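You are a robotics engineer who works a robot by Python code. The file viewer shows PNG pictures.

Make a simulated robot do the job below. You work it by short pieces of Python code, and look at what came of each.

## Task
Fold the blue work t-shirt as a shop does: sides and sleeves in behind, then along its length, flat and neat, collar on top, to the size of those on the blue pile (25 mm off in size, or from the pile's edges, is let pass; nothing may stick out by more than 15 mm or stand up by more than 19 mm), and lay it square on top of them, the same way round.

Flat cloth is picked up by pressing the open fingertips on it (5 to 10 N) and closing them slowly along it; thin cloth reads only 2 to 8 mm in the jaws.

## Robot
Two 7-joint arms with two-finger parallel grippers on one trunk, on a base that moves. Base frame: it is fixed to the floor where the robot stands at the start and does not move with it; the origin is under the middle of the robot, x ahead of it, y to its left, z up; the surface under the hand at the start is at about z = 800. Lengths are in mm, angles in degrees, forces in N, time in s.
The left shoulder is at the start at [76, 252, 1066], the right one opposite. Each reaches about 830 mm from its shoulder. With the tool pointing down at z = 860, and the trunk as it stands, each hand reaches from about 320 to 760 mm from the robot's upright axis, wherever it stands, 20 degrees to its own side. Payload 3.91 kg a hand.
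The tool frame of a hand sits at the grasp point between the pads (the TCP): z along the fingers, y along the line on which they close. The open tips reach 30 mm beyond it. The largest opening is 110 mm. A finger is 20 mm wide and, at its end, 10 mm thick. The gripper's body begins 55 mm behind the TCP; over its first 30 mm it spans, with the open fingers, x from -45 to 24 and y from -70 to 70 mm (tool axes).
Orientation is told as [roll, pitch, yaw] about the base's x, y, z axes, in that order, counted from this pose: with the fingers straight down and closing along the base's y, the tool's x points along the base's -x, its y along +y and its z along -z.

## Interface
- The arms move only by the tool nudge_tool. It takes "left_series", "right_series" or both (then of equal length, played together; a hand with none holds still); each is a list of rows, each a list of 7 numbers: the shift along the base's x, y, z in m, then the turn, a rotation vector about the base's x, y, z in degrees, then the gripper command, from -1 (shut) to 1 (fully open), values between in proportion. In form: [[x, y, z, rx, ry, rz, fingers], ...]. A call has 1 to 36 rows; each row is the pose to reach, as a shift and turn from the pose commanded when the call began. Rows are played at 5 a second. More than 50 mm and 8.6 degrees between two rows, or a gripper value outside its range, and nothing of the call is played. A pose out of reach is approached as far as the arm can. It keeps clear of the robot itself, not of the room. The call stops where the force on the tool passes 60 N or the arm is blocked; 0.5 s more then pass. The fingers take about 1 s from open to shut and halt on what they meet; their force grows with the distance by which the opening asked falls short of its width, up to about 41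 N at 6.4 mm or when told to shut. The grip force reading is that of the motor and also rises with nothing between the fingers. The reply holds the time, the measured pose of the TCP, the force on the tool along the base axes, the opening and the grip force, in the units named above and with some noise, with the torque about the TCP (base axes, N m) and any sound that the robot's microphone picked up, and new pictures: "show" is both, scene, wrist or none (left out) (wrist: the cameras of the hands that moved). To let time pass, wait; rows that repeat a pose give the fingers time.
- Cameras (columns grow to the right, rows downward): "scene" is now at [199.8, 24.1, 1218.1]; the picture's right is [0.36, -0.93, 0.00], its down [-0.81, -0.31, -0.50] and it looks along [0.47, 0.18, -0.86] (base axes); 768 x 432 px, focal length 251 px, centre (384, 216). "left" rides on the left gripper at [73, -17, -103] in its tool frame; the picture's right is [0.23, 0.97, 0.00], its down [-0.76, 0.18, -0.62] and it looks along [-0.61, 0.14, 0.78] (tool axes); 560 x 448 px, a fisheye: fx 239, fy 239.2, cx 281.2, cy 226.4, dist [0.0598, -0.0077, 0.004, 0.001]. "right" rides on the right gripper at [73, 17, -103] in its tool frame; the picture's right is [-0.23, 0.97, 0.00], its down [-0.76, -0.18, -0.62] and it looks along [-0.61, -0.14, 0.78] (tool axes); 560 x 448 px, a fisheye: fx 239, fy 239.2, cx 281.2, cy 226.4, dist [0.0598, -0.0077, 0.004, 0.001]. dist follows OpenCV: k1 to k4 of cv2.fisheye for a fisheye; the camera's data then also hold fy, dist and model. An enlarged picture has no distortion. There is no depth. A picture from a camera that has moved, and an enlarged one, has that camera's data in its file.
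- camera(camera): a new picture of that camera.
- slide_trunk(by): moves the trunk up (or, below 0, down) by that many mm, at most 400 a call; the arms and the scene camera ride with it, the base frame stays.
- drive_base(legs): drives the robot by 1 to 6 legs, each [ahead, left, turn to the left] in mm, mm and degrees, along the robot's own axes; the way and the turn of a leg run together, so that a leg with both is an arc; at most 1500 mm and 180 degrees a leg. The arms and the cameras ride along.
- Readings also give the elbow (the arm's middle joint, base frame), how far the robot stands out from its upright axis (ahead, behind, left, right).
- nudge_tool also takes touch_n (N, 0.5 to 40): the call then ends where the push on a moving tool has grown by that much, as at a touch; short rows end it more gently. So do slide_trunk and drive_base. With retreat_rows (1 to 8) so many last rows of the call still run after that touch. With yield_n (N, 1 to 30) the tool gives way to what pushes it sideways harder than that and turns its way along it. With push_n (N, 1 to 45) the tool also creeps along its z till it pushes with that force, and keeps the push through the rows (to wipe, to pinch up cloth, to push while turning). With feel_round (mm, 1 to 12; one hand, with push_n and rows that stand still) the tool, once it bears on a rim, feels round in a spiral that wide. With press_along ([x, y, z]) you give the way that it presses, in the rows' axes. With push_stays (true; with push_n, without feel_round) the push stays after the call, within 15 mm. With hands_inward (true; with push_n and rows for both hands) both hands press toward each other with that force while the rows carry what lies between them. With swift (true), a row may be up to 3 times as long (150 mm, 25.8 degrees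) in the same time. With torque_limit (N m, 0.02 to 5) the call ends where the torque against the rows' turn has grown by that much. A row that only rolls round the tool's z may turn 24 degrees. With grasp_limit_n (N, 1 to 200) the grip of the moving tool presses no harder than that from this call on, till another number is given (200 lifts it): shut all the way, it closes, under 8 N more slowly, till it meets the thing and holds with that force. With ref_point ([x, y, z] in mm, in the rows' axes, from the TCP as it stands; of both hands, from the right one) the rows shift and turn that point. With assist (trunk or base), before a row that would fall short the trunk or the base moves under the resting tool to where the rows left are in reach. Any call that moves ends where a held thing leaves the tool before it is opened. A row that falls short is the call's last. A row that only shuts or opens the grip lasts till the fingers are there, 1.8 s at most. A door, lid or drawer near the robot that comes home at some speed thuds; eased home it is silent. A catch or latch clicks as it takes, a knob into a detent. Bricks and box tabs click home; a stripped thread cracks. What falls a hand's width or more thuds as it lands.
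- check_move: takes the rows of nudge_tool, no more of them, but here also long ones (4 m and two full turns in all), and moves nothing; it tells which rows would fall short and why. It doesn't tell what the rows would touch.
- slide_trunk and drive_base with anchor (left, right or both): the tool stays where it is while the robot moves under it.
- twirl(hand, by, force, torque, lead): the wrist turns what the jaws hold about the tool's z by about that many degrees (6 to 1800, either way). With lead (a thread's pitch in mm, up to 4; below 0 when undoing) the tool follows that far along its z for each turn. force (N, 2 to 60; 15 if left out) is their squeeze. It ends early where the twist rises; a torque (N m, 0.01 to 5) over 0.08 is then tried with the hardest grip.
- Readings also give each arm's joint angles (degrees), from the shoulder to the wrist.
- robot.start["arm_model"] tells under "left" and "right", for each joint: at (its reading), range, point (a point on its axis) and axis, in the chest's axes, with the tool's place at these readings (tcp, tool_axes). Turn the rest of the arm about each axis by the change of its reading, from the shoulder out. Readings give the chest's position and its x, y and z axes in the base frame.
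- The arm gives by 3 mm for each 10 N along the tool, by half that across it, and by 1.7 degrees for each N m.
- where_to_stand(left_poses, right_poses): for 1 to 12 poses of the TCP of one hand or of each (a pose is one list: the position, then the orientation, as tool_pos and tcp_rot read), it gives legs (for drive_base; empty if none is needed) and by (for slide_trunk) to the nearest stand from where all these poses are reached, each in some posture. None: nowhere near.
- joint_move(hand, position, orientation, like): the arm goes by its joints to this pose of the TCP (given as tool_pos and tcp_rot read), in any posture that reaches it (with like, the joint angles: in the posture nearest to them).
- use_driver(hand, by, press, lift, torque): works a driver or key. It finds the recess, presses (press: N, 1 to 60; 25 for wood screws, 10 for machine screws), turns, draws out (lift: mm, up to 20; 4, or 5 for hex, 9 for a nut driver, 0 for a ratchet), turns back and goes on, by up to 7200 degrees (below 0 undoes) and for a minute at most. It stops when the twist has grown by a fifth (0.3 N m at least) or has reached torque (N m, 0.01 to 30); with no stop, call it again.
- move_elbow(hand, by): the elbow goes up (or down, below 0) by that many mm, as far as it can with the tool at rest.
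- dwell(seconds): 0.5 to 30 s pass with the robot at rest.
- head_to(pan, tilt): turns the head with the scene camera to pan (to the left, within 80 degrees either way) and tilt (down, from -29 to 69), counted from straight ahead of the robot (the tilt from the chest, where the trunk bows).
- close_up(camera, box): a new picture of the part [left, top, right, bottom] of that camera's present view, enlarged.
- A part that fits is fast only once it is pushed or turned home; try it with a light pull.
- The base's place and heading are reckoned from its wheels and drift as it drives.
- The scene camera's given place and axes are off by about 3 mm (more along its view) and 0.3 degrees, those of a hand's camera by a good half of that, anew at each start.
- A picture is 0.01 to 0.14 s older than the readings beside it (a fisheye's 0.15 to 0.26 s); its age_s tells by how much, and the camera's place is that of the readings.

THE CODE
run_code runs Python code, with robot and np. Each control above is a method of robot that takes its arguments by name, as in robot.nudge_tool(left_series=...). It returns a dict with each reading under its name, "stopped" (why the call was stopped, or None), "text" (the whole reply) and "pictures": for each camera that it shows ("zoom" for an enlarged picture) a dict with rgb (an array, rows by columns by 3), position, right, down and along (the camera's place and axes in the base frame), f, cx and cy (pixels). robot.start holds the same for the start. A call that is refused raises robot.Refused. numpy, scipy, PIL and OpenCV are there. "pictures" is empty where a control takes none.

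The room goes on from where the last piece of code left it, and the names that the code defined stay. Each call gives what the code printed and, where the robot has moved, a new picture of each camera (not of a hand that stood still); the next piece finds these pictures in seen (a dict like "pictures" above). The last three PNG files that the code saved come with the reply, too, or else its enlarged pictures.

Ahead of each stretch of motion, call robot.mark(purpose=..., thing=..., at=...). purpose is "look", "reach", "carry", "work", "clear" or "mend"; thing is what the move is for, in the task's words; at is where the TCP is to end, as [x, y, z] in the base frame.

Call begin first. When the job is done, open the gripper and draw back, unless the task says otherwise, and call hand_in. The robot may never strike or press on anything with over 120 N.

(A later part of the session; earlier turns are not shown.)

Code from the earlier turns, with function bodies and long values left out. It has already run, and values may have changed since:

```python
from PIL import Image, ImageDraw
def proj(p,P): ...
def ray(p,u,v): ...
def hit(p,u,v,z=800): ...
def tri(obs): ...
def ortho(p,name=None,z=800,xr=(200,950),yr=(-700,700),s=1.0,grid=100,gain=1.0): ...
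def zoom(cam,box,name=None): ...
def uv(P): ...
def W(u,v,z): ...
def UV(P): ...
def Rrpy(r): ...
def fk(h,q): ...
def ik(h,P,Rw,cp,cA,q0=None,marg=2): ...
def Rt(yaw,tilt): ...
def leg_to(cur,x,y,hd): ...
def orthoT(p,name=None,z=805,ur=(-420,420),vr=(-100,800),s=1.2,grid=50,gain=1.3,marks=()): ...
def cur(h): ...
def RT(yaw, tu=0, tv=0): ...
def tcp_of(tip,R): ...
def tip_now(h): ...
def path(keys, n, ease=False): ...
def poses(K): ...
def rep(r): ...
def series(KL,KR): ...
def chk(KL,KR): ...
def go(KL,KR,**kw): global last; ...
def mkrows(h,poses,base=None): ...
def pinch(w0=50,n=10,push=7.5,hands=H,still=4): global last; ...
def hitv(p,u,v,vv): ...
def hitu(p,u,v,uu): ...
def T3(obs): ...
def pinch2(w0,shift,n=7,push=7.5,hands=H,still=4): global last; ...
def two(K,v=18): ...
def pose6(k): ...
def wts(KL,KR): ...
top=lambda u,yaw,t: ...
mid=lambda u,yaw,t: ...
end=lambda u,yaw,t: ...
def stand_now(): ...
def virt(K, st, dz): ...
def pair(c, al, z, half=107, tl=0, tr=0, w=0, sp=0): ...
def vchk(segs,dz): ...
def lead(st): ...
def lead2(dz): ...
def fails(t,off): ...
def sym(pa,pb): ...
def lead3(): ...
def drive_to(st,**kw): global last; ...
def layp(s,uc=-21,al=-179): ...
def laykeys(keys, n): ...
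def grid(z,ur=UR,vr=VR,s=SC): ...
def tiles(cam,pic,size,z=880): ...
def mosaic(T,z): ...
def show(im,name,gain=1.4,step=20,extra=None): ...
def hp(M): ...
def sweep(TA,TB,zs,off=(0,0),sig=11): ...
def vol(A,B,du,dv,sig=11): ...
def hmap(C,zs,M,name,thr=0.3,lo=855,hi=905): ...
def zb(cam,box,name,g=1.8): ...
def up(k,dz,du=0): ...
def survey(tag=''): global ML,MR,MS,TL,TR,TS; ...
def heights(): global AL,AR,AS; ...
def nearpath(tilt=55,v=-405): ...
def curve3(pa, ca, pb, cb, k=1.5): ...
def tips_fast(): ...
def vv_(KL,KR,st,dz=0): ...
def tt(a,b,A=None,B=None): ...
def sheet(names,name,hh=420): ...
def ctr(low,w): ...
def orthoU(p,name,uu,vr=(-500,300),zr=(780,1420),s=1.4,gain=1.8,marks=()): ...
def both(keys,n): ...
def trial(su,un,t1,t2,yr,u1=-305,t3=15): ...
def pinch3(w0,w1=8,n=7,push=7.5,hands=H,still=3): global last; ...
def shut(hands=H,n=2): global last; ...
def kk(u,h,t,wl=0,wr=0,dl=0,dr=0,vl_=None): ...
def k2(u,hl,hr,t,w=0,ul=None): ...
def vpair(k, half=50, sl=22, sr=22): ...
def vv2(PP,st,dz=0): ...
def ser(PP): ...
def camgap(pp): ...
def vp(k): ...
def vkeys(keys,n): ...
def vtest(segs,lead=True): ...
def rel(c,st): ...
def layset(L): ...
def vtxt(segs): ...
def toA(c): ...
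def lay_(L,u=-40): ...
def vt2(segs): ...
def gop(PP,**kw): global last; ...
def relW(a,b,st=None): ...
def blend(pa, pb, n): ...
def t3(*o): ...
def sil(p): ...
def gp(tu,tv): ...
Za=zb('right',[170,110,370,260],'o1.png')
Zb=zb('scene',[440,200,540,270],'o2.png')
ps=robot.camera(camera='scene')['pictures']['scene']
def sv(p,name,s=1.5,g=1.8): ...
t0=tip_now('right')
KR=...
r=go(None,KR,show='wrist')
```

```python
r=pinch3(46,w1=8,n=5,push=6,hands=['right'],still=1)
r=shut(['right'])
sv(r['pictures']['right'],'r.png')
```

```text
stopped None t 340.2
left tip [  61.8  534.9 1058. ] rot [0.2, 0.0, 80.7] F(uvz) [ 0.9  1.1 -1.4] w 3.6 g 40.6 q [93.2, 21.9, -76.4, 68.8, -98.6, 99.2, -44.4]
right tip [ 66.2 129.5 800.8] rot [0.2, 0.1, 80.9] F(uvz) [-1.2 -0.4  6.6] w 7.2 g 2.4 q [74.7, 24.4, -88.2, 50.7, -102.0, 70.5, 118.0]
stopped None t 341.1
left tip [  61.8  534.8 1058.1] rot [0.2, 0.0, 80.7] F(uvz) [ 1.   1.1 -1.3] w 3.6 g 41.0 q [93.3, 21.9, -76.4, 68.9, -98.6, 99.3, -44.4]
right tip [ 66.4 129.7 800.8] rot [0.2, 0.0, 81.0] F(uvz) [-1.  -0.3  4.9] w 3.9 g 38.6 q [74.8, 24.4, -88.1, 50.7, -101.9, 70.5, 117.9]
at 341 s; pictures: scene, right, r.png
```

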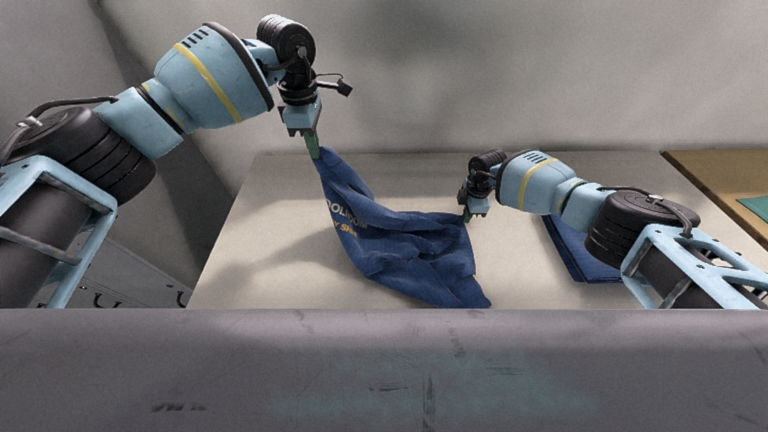

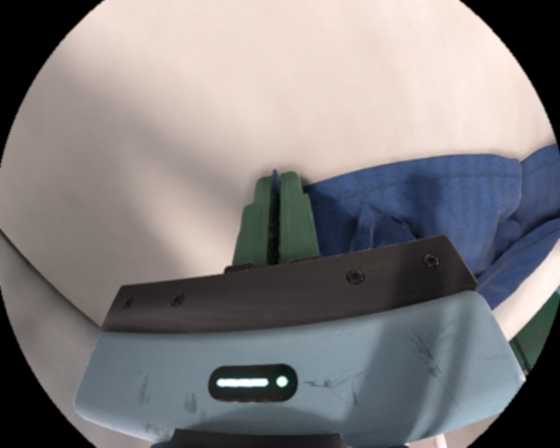

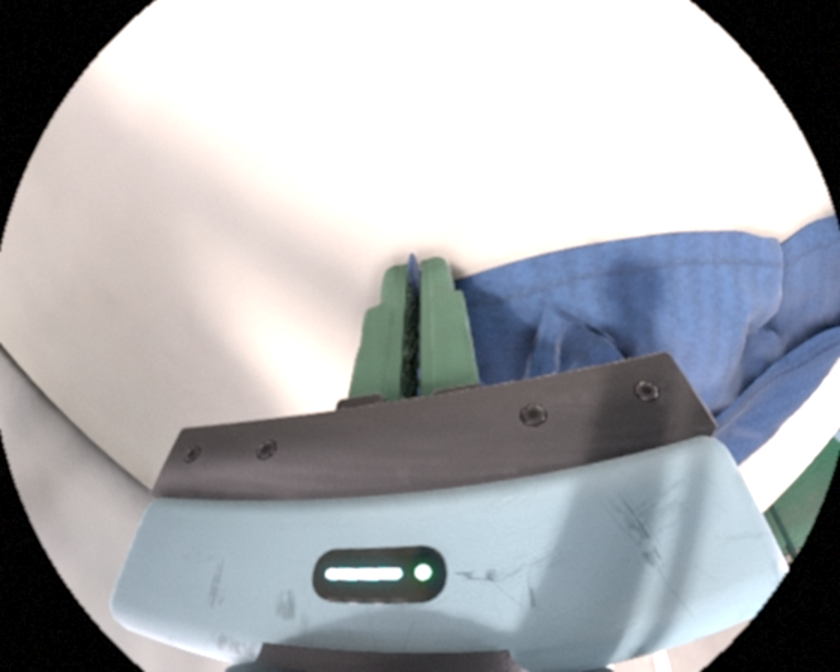

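```python
a=tip_now('left'); b=tip_now('right')
keys=[[*a,90,0,0,0, *b,-270,0,0,0],
      [64,550,1070,90,0,0,0, 66,124,860,-270,0,0,0],
      [70,605,1135,90,3,0,0, 70,100,1040,-270,3,0,0],
      [85,675,1260,90,9,0,0, 85,90,1250,-270,9,0,0],
      [100,695,1365,90,16,0,0, 100,90,1380,-270,16,0,0]]
KL,KR=both(keys,[3,6,7,5])
t=chk(KL,KR)
if 'every row' in t:
    robot.mark(purpose='mend',thing='blue work t-shirt',at=[float(x) for x in W(100,90,1410)])
    r=go(KL,KR,show='scene')
    sv(r['pictures']['scene'],'s.png')
```

```text
every row is in reach
stopped None t 346.0
left tip [ 100.8  695.6 1365. ] rot [-16.1, 0.1, 80.9] F(uvz) [ 0.8  0.9 -1.1] w 3.6 g 40.5 q [125.7, 24.6, -78.5, 40.2, -95.7, 108.3, -74.2]
right tip [  99.9   89.6 1377.5] rot [-16.0, 0.0, 80.9] F(uvz) [-0.4  0.3 -0.7] w 3.8 g 39.1 q [127.8, 21.4, -81.0, 37.1, -93.4, 108.3, 106.2]
at 346 s; pictures: scene, right, left, s.png
```

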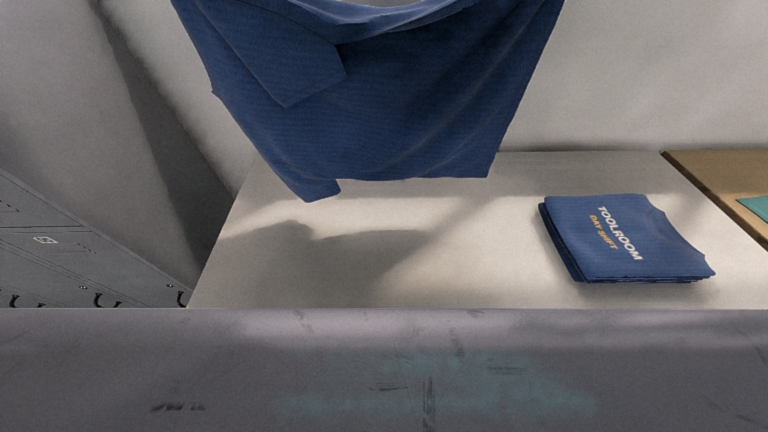

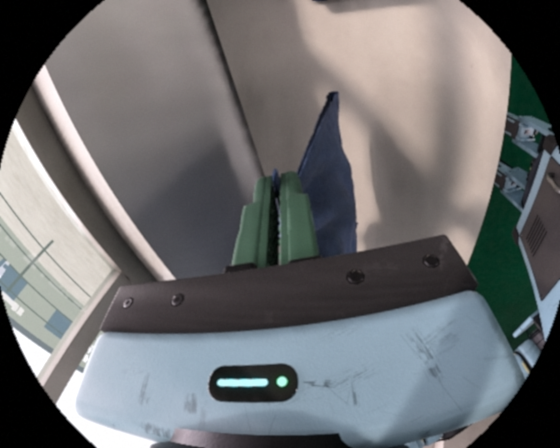

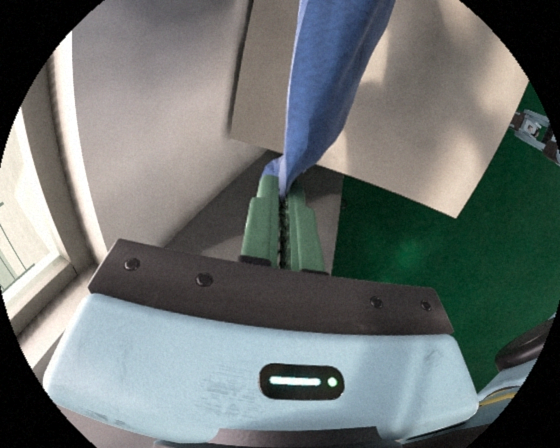

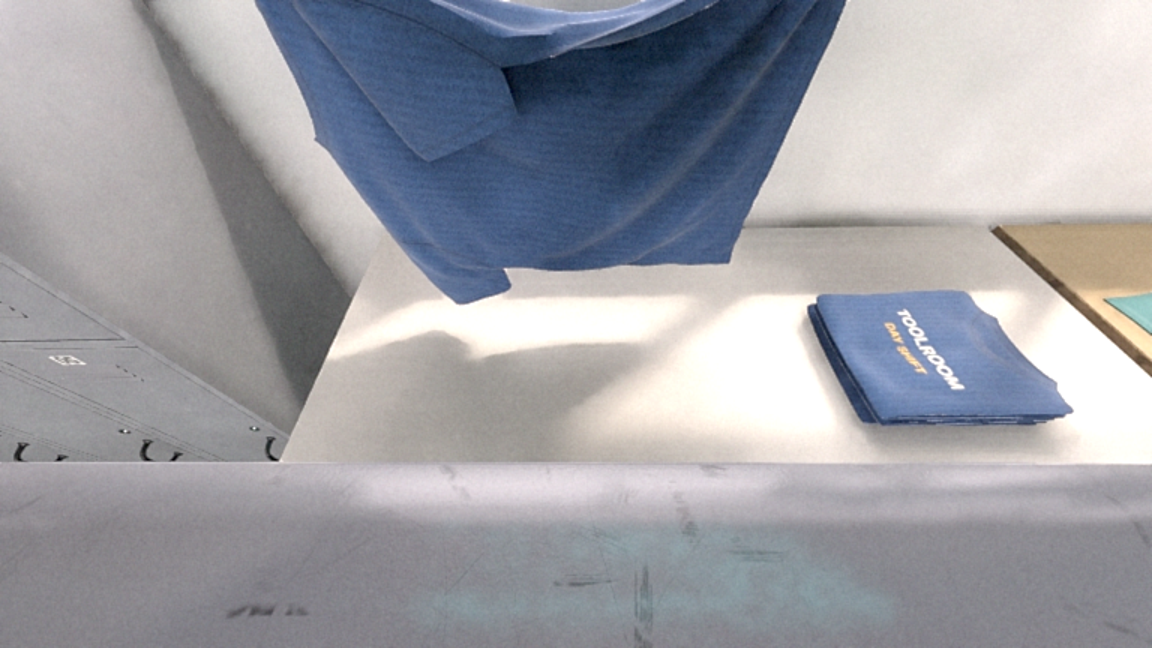

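```python
robot.mark(purpose='mend',thing='blue work t-shirt',at=[float(x) for x in W(-19,20,1408)])
r=drive_to([-615,310,0])
a=tip_now('left'); b=tip_now('right')
keys=[[*a,90,16,0,0, *b,-270,16,0,0],
      [30,635,1280,90,16,0,0, 30,17,1280,-270,16,0,0],
      [-65,635,1050,90,12,0,0, -65,17,1050,-270,12,0,0],
      [-290,635,835,90,20,0,0, -305,17,810,-270,20,0,0]]
KL,KR=both(keys,[5,9,12])
t=chk(KL,KR)
sv(r['pictures']['scene'],'s.png')
```

```text
leg [-118.9  -70.7    0.1]
stopped None t 348.5
left tip [ -17.8  625.2 1363.8] rot [-16.0, 0.1, 81.1] F(uvz) [ 0.8  0.9 -1.4] w 3.6 g 41.1 q [125.6, 24.7, -78.5, 40.6, -95.6, 108.3, -73.9]
right tip [ -17.1   19.7 1376.8] rot [-15.9, -0.1, 81.0] F(uvz) [ 0.2  0.5 -0.1] w 3.8 g 38.8 q [127.7, 21.4, -81.0, 37.1, -93.4, 108.3, 106.1]
stand [-613.5  309.6    0.3]
every row is in reach
at 349 s; pictures: scene, right, left, s.png
```

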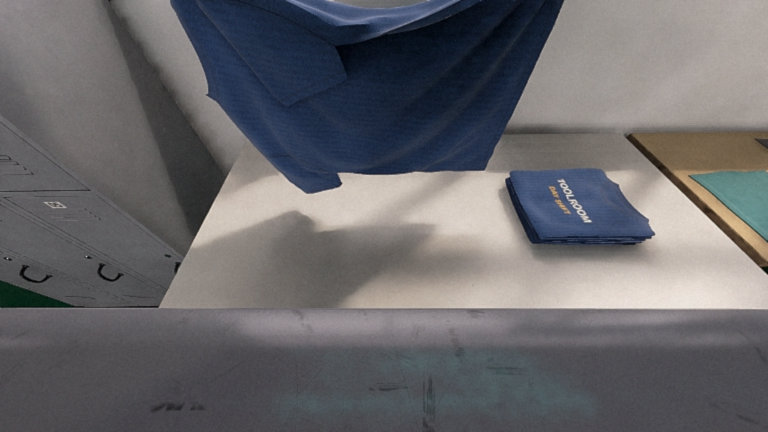

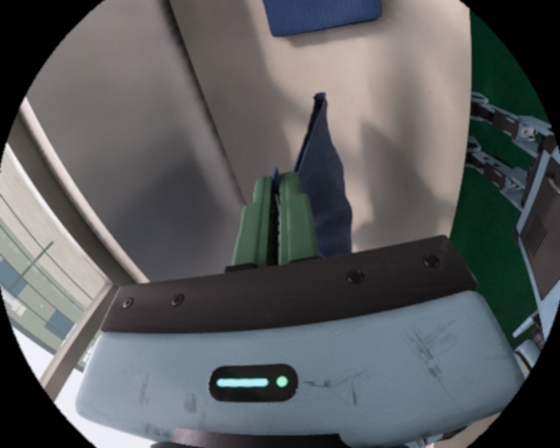

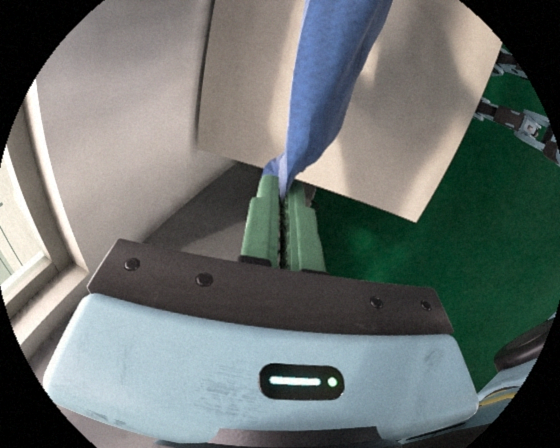

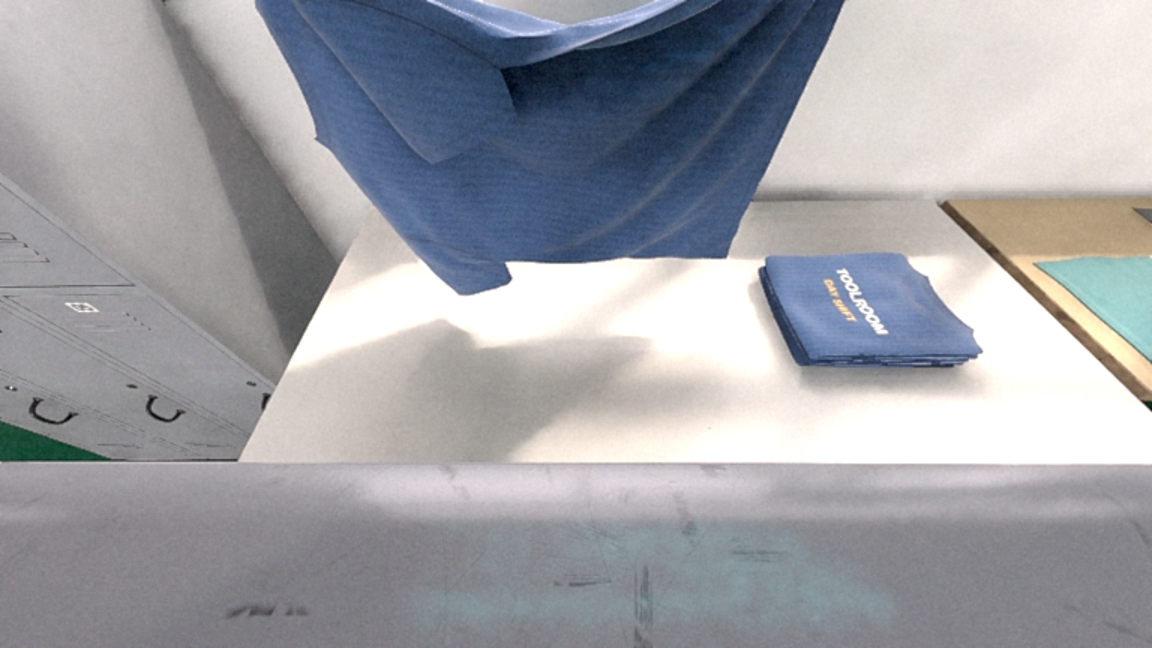

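```python
robot.mark(purpose='mend',thing='blue work t-shirt',at=[float(x) for x in W(-315,17,838)])
r=go(KL,KR,show='both')
sv(r['pictures']['scene'],'s.png')
```

```text
stopped None t 355.1
left tip [-290.9  633.9  835.5] rot [-19.8, 0.3, 81.0] F(uvz) [ 0.8  1.5 -0.3] w 3.6 g 40.5 q [63.9, 72.7, -97.7, 128.8, -146.4, 59.2, -16.0]
right tip [-306.1   16.1  809.7] rot [-19.9, -0.1, 80.8] F(uvz) [-0.2  0.3  0.2] w 3.8 g 38.7 q [58.0, 67.7, -97.4, 128.7, -153.8, 62.2, 170.3]
at 355 s; pictures: scene, right, left, s.png
```

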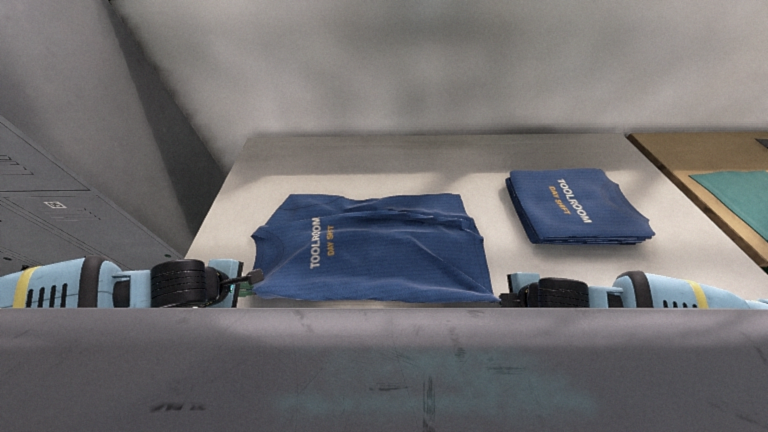

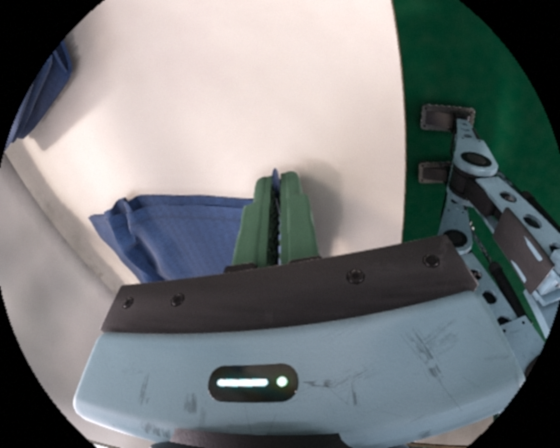

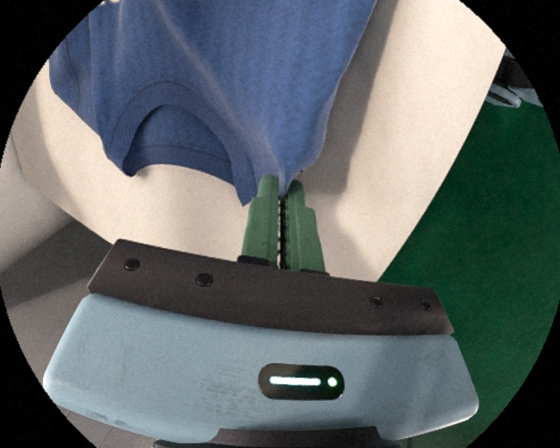

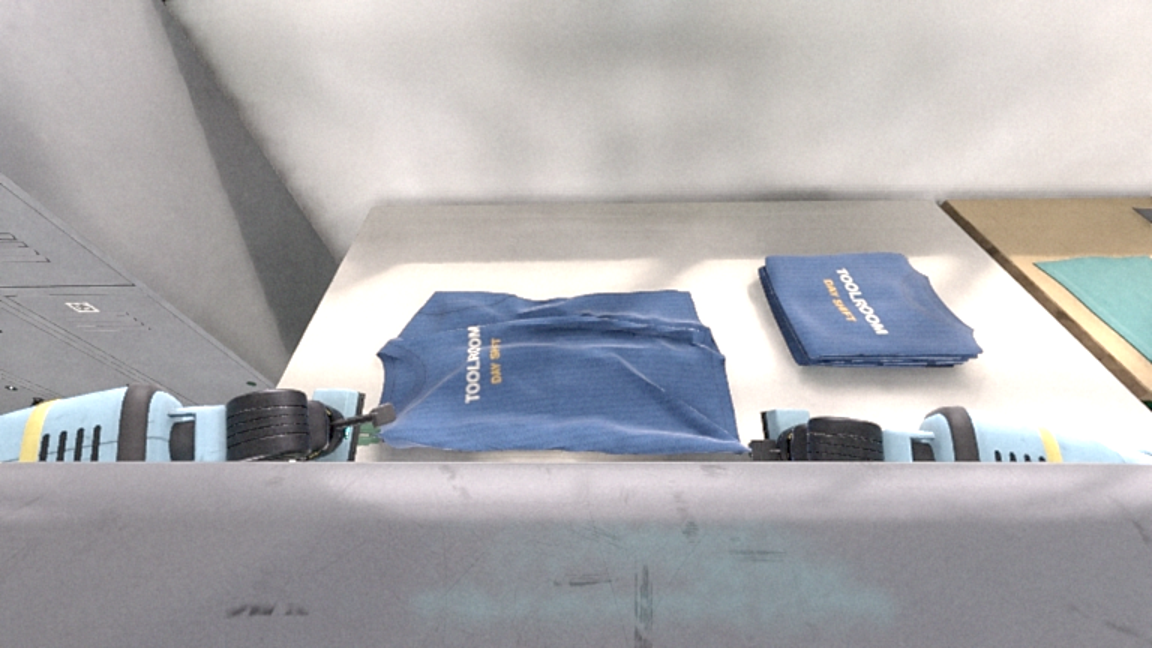

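```python
b=tip_now('right')
KR=path([[*b,-270,20,0,0],[b[0],b[1],b[2],-270,20,0,26],[-300,8,830,-270,18,0,36],[-262,10,875,-267,10,0,42],[-232,18,890,-264,4,0,42]],[2,2,2,2])
t=chk(None,KR)
if 'every row' in t:
    robot.mark(purpose='mend',thing='blue work t-shirt',at=[float(x) for x in W(-232,18,920)])
    r=go(None,KR,show='both')
    pr=robot.camera(camera='right')['pictures']['right']; sv(pr,'r.png',2)
    Zs=zb('scene',[400,170,560,310],'s.png')
```

```text
every row is in reach
stopped None t 357.7
left tip [-290.9  633.8  835.8] rot [-19.8, 0.3, 81.0] F(uvz) [ 0.7  1.2 -0.4] w 3.6 g 41.5 q [63.9, 72.6, -97.7, 128.8, -146.3, 59.3, -16.0]
right tip [-231.9   18.5  890.9] rot [-3.9, 0.4, 87.2] F(uvz) [-0.4  0.   0.3] w 41.9 g 0.1 q [74.7, 60.9, -88.2, 116.0, -112.2, 76.2, 141.4]
at 358 s; pictures: scene, right, r.png, s.png
```

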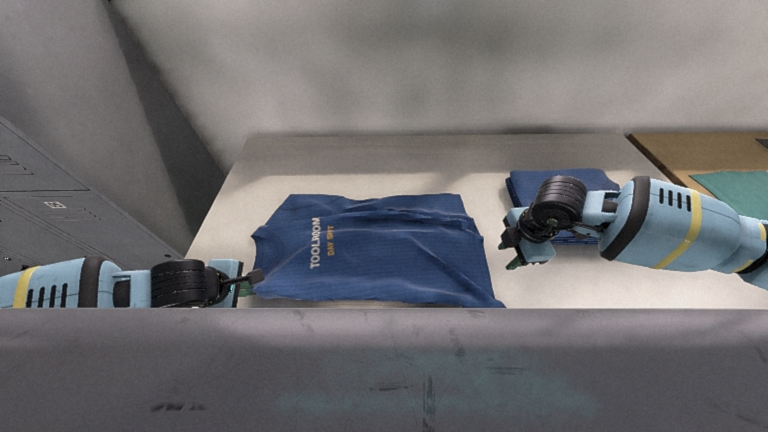

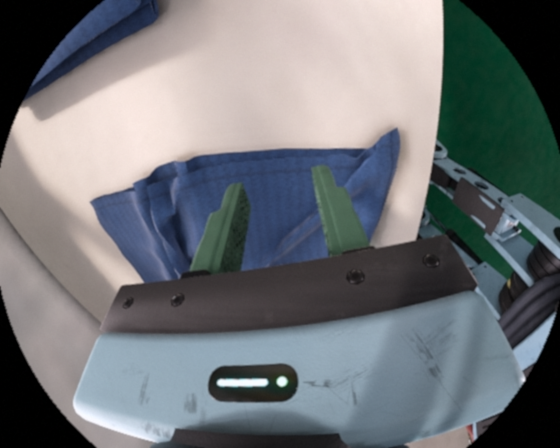

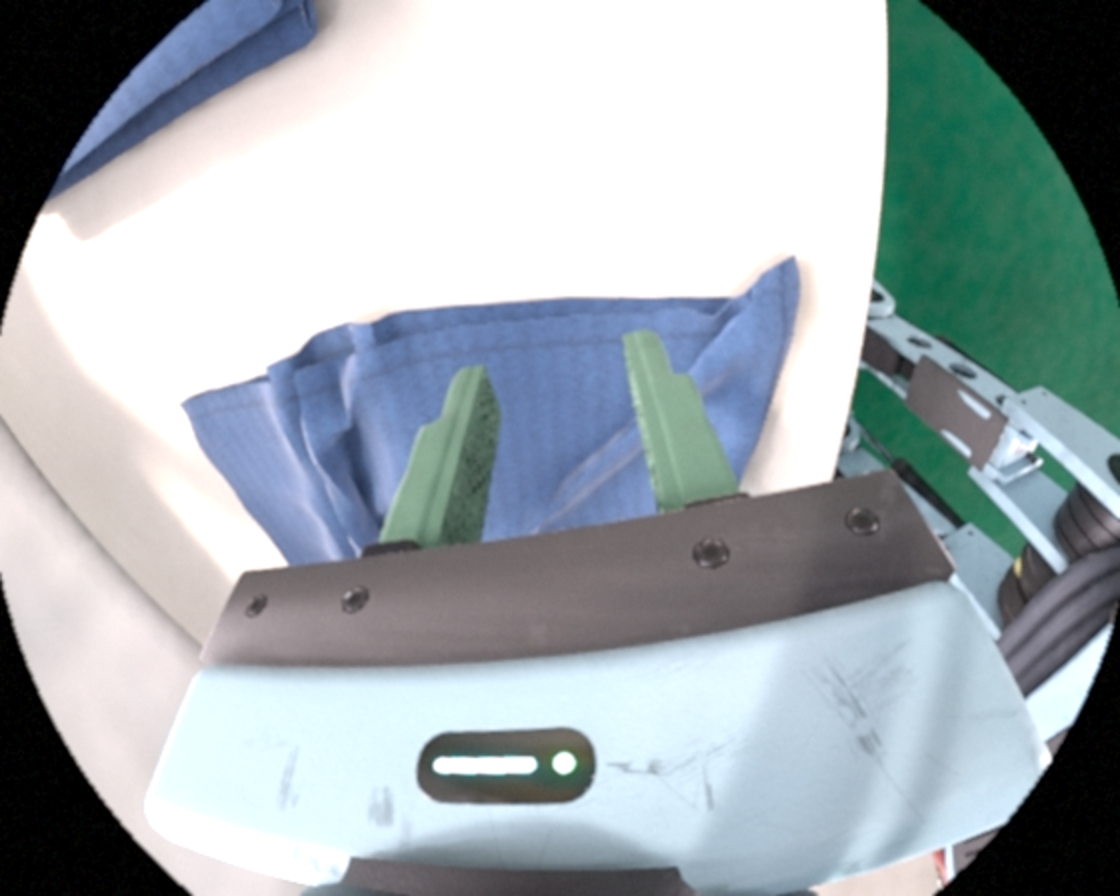

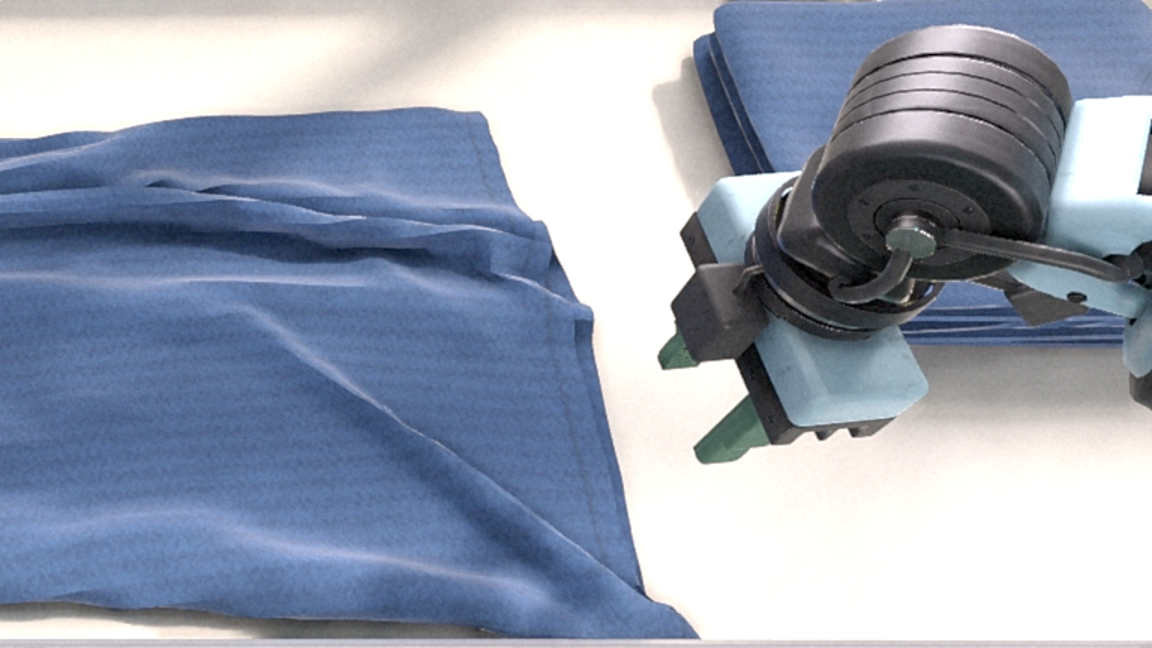

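```python
Za=zb('right',[290,90,430,220],'za.png')
for q in [(794,257),(770,270),(745,292),(730,299),(680,298),(600,297),(540,300),(470,305),(400,312),(372,322),(600,310),(540,314),(470,319),(400,330),(799,290),(790,350),(765,430),(183,404)]:
    print(q,UV(hit(pr,q[0]/2,q[1]/2,803)).round(0))
```

```text
(794, 257) [-337.    9.  803.]
(770, 270) [-325.   16.  803.]
(745, 292) [-313.   27.  803.]
(730, 299) [-306.   30.  803.]
(680, 298) [-281.   29.  803.]
(600, 297) [-243.   26.  803.]
(540, 300) [-214.   25.  803.]
(470, 305) [-179.   24.  803.]
(400, 312) [-141.   22.  803.]
(372, 322) [-123.   25.  803.]
(600, 310) [-242.   33.  803.]
(540, 314) [-213.   32.  803.]
(470, 319) [-177.   31.  803.]
(400, 330) [-138.   32.  803.]
(799, 290) [-341.   26.  803.]
(790, 350) [-340.   59.  803.]
(765, 430) [-333.  111.  803.]
(183, 404) [ 52.  59. 803.]
at 358 s; pictures: za.png
```

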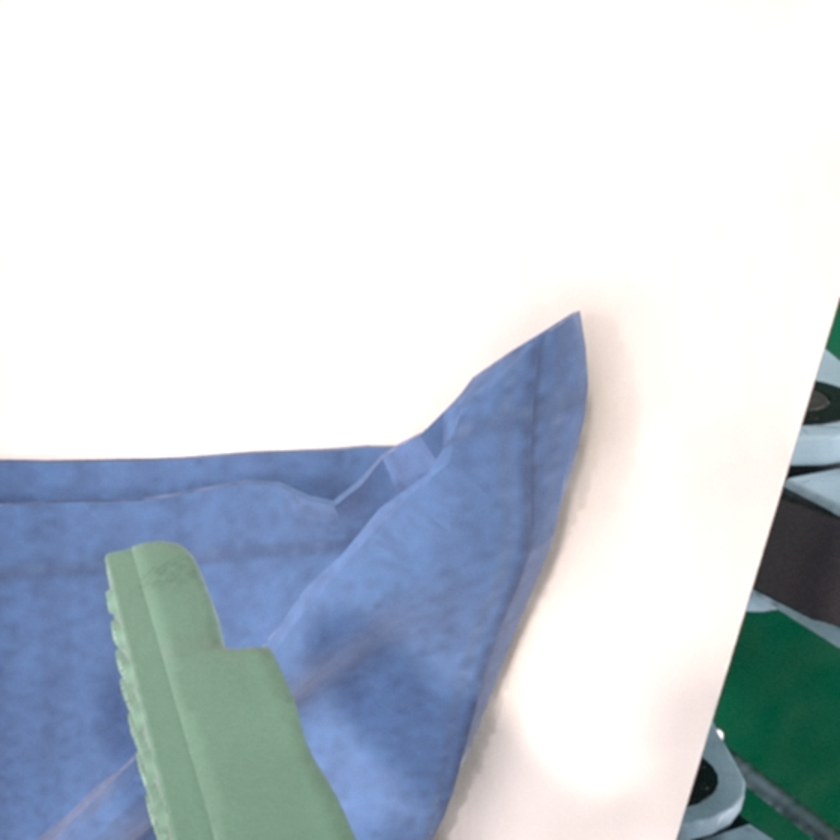

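```python
b=tip_now('right')
KR=path([[*b,-264,4,0,42],[-226,50,830,-267,0,0,42],[-226,50,809,-267,0,0,42],[-226,50,801.8,-267,0,0,42]],[3,2,1])
t=chk(None,KR)
if 'every row' in t:
    robot.mark(purpose='mend',thing='blue work t-shirt',at=[float(x) for x in W(-226,50,832)])
    r=go(None,KR,show='none')
    r=pinch3(42,hands=['right'])
    r=shut(['right'])
    sv(r['pictures']['right'],'r.png',2)
```

```text
every row is in reach
stopped None t 359.3
left tip [-290.9  634.   835.7] rot [-19.8, 0.3, 81.0] F(uvz) [ 0.7  1.2 -0.4] w 3.6 g 40.6 q [63.9, 72.6, -97.8, 128.7, -146.3, 59.2, -16.0]
right tip [-226.    50.   801.8] rot [-0.2, 0.1, 83.9] F(uvz) [-0.1  0.2  1.6] w 41.9 g 0.1 q [68.0, 50.0, -91.9, 102.6, -115.7, 70.6, 144.6]
stopped None t 361.6
left tip [-291.7  634.1  835.5] rot [-19.8, 0.3, 81.0] F(uvz) [ 0.8  1.4 -0.3] w 3.6 g 41.4 q [63.8, 72.6, -97.8, 128.7, -146.4, 59.2, -16.0]
right tip [-225.6   50.3  801.1] rot [-0.1, 0.1, 83.7] F(uvz) [-1.   0.8  7.5] w 7.4 g 3.4 q [67.8, 49.8, -91.7, 102.3, -115.7, 70.6, 144.6]
stopped None t 362.3
left tip [-291.6  633.9  835.6] rot [-19.8, 0.3, 81.0] F(uvz) [ 0.7  1.5 -0.5] w 3.6 g 40.3 q [63.8, 72.6, -97.8, 128.8, -146.4, 59.2, -16.0]
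right tip [-225.3   50.4  801.2] rot [-0.2, 0.2, 83.7] F(uvz) [-1.2 -0.4  7.6] w 3.6 g 37.0 q [67.8, 49.8, -91.7, 102.3, -115.8, 70.6, 144.7]
at 362 s; pictures: scene, right, r.png
```

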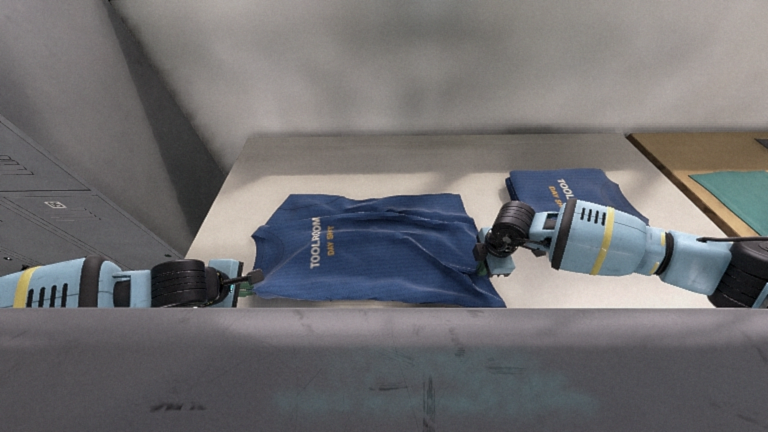

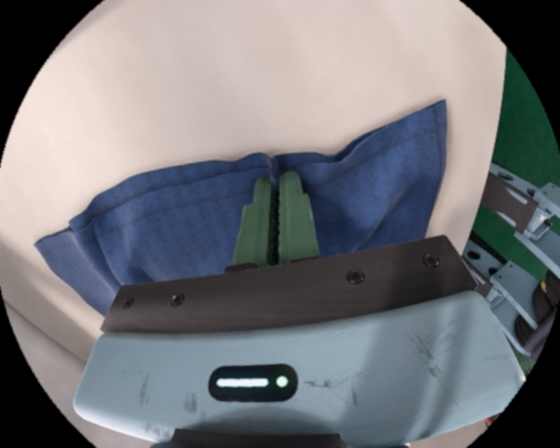

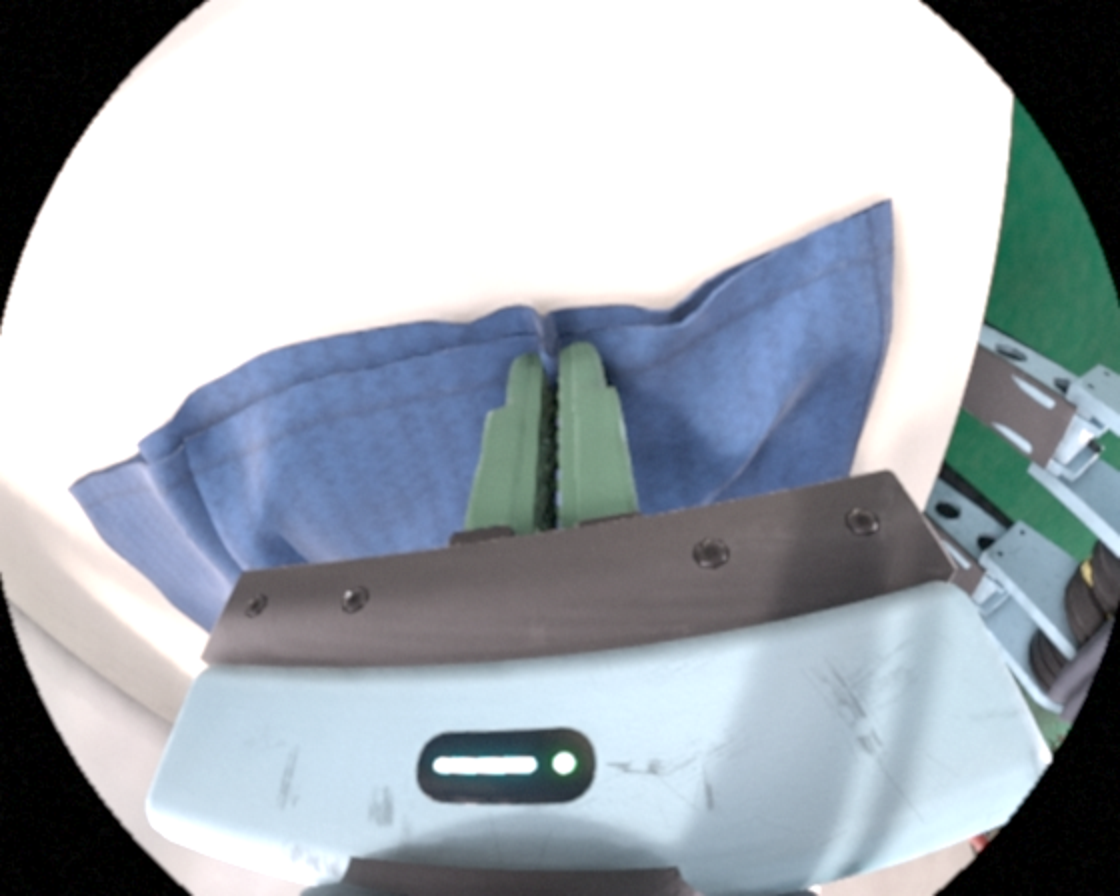

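```python
p=r['pictures']['right']; print(UV(hit(p,445,100.5,804)), UV(hit(p,434,106,804)))
vl,vr=666,36
a=tip_now('left'); b=tip_now('right')
keys=[[*a,90,20,0,0, *b,-267,0,0,0],
      [-270,646,870,90,14,0,0, -232,44,860,-268,4,0,0],
      [-235,662,1000,90,6,0,0, -235,38,1000,-270,6,0,0],
      k2(-225,380,380,0),
      k2(-255,535,535,0)]
KL,KR=both(keys,[3,5,6,6])
t=chk(KL,KR)
if 'every row' in t:
    robot.mark(purpose='work',thing='blue work t-shirt',at=[float(x) for x in W(-255,36,1365)])
    r=go(KL,KR,show='both')
    sv(r['pictures']['scene'],'s.png')
```

```text
[-329.3    4.6  804. ] [-321.9    7.8  804. ]
every row is in reach
stopped None t 367.4
left tip [-254.6  666.6 1335. ] rot [-0.3, -0.3, 80.6] F(uvz) [ 1.1  0.6 -1.3] w 3.6 g 41.1 q [148.2, 57.3, -104.0, 95.8, -59.7, 115.4, -48.4]
right tip [-256.    36.  1331.8] rot [0.0, -0.1, 80.8] F(uvz) [-0.5  0.6 -0.6] w 3.6 g 36.2 q [146.0, 49.8, -101.0, 99.5, -54.5, 110.2, 143.3]
at 368 s; pictures: scene, right, left, s.png
```

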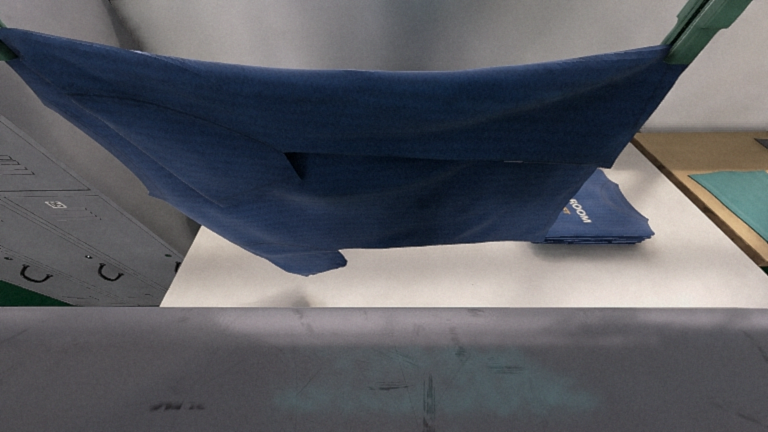

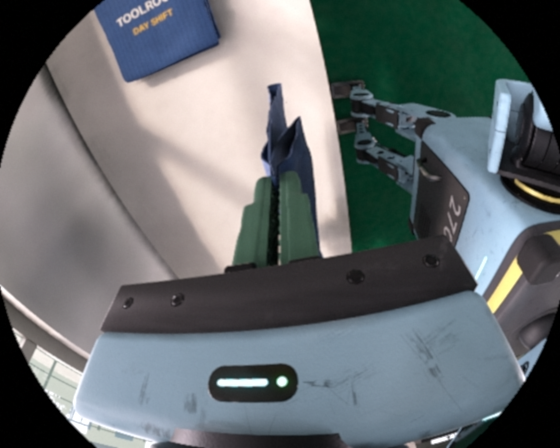

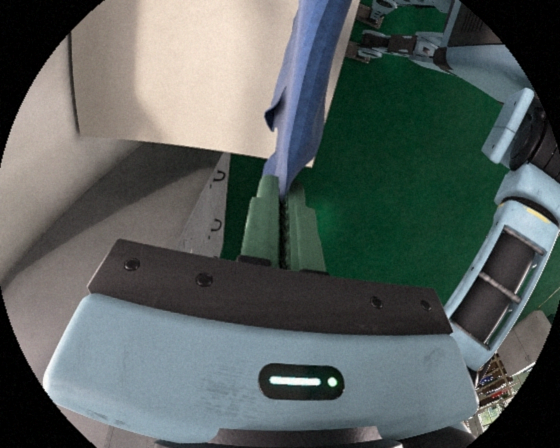

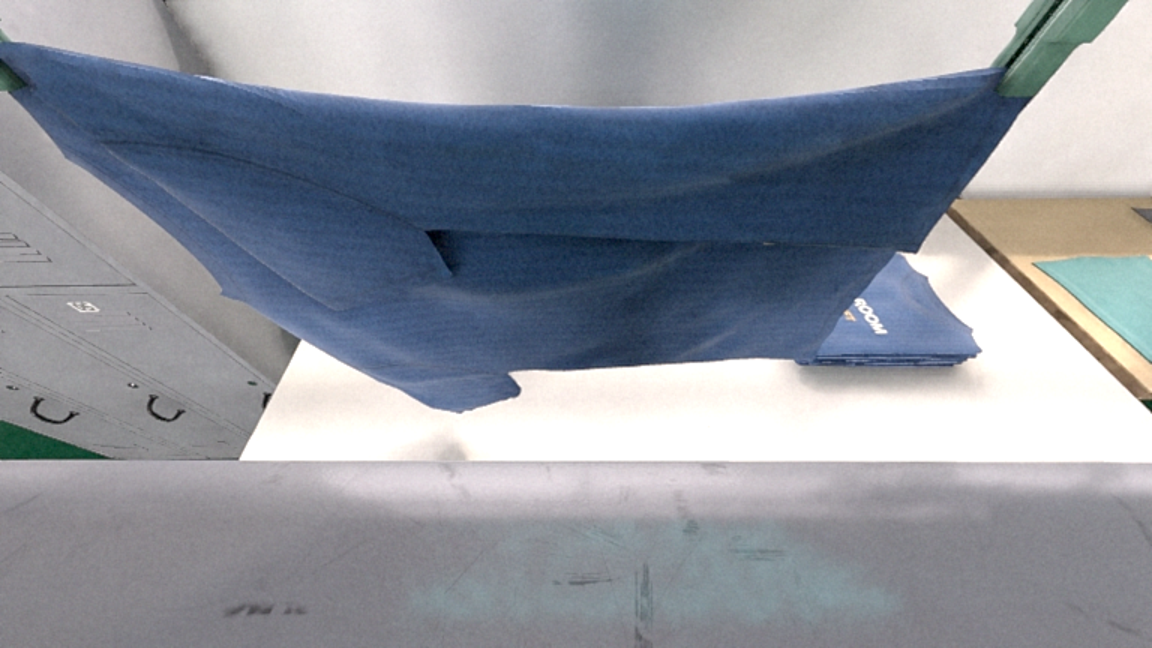

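```python
ps=robot.camera(camera='scene')['pictures']['scene']
orthoU(ps,'o.png',-258,vr=(-50,750),zr=(780,1400),s=1.4,gain=2.2)
Zs=zb('scene',[120,60,400,290],'z.png',g=2.6)
```

```text
at 369 s; pictures: o.png, z.png
```

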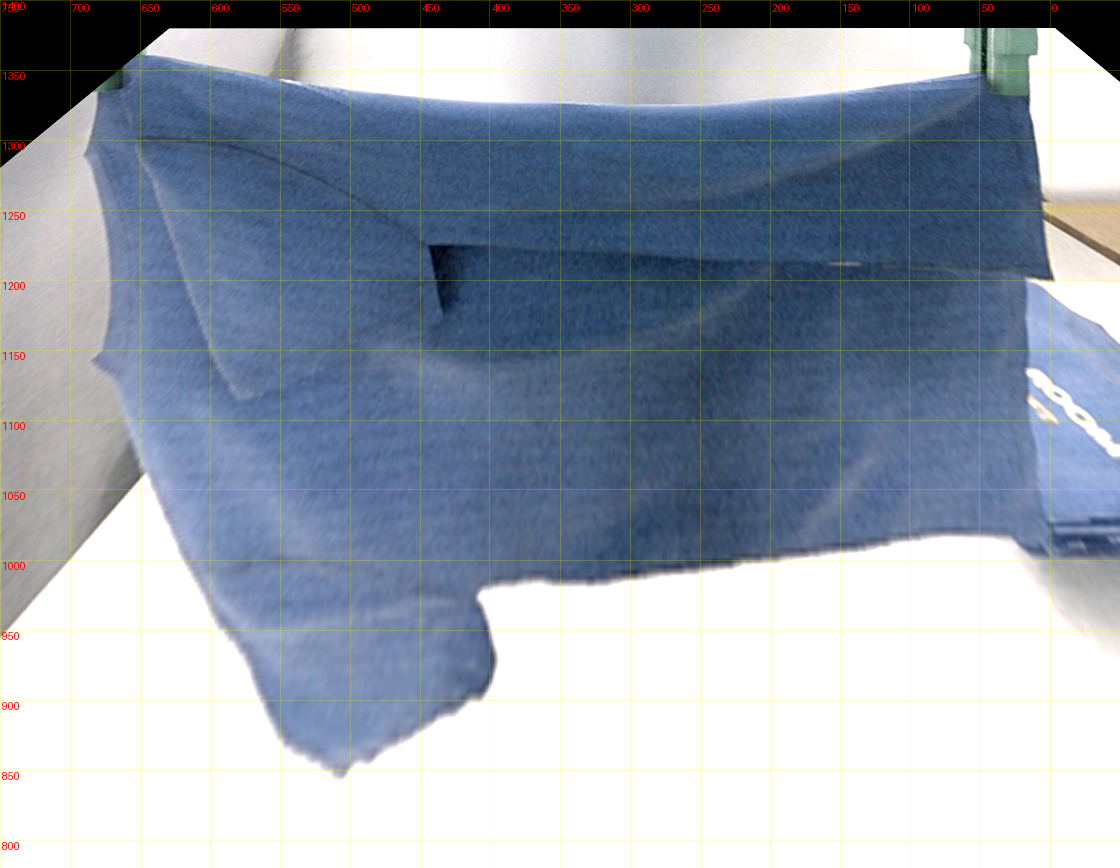

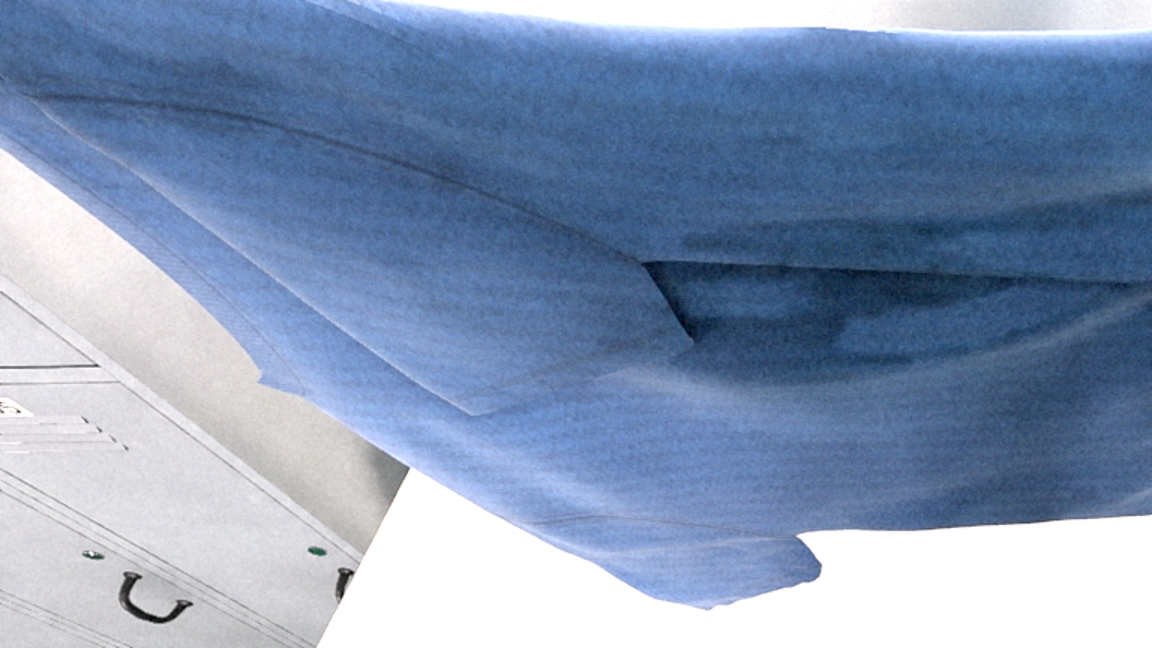

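```python
vl,vr=666,33
a=tip_now('left'); b=tip_now('right')
keys=[[*a,90,0,0,0, *b,-270,0,0,0],k2(-262,508,508,0),k2(-170,440,440,3),k2(-77,364,364,8),k2(50,280,280,17)]
KL,KR=both(keys,[2,5,5,7])
t=chk(KL,KR)
if 'every row' in t:
    robot.mark(purpose='work',thing='blue work t-shirt',at=[float(x) for x in W(41,33,1109)])
    r=go(KL,KR,show='both')
    sv(r['pictures']['scene'],'s.png')
    Zs=zb('scene',[220,100,520,300],'z.png',g=2.0)
```

```text
every row is in reach
stopped None t 373.8
left tip [  48.7  665.9 1080.2] rot [-16.7, 0.0, 80.6] F(uvz) [ 0.7  0.7 -1. ] w 3.6 g 41.1 q [109.6, 32.8, -109.4, 50.7, -78.9, 70.0, -73.7]
right tip [  50.8   33.8 1080.3] rot [-16.9, -0.1, 80.8] F(uvz) [-0.7  0.9 -0.3] w 3.6 g 36.4 q [109.5, 28.0, -107.9, 55.1, -82.1, 70.3, 116.9]
at 375 s; pictures: scene, right, left, s.png, z.png
```

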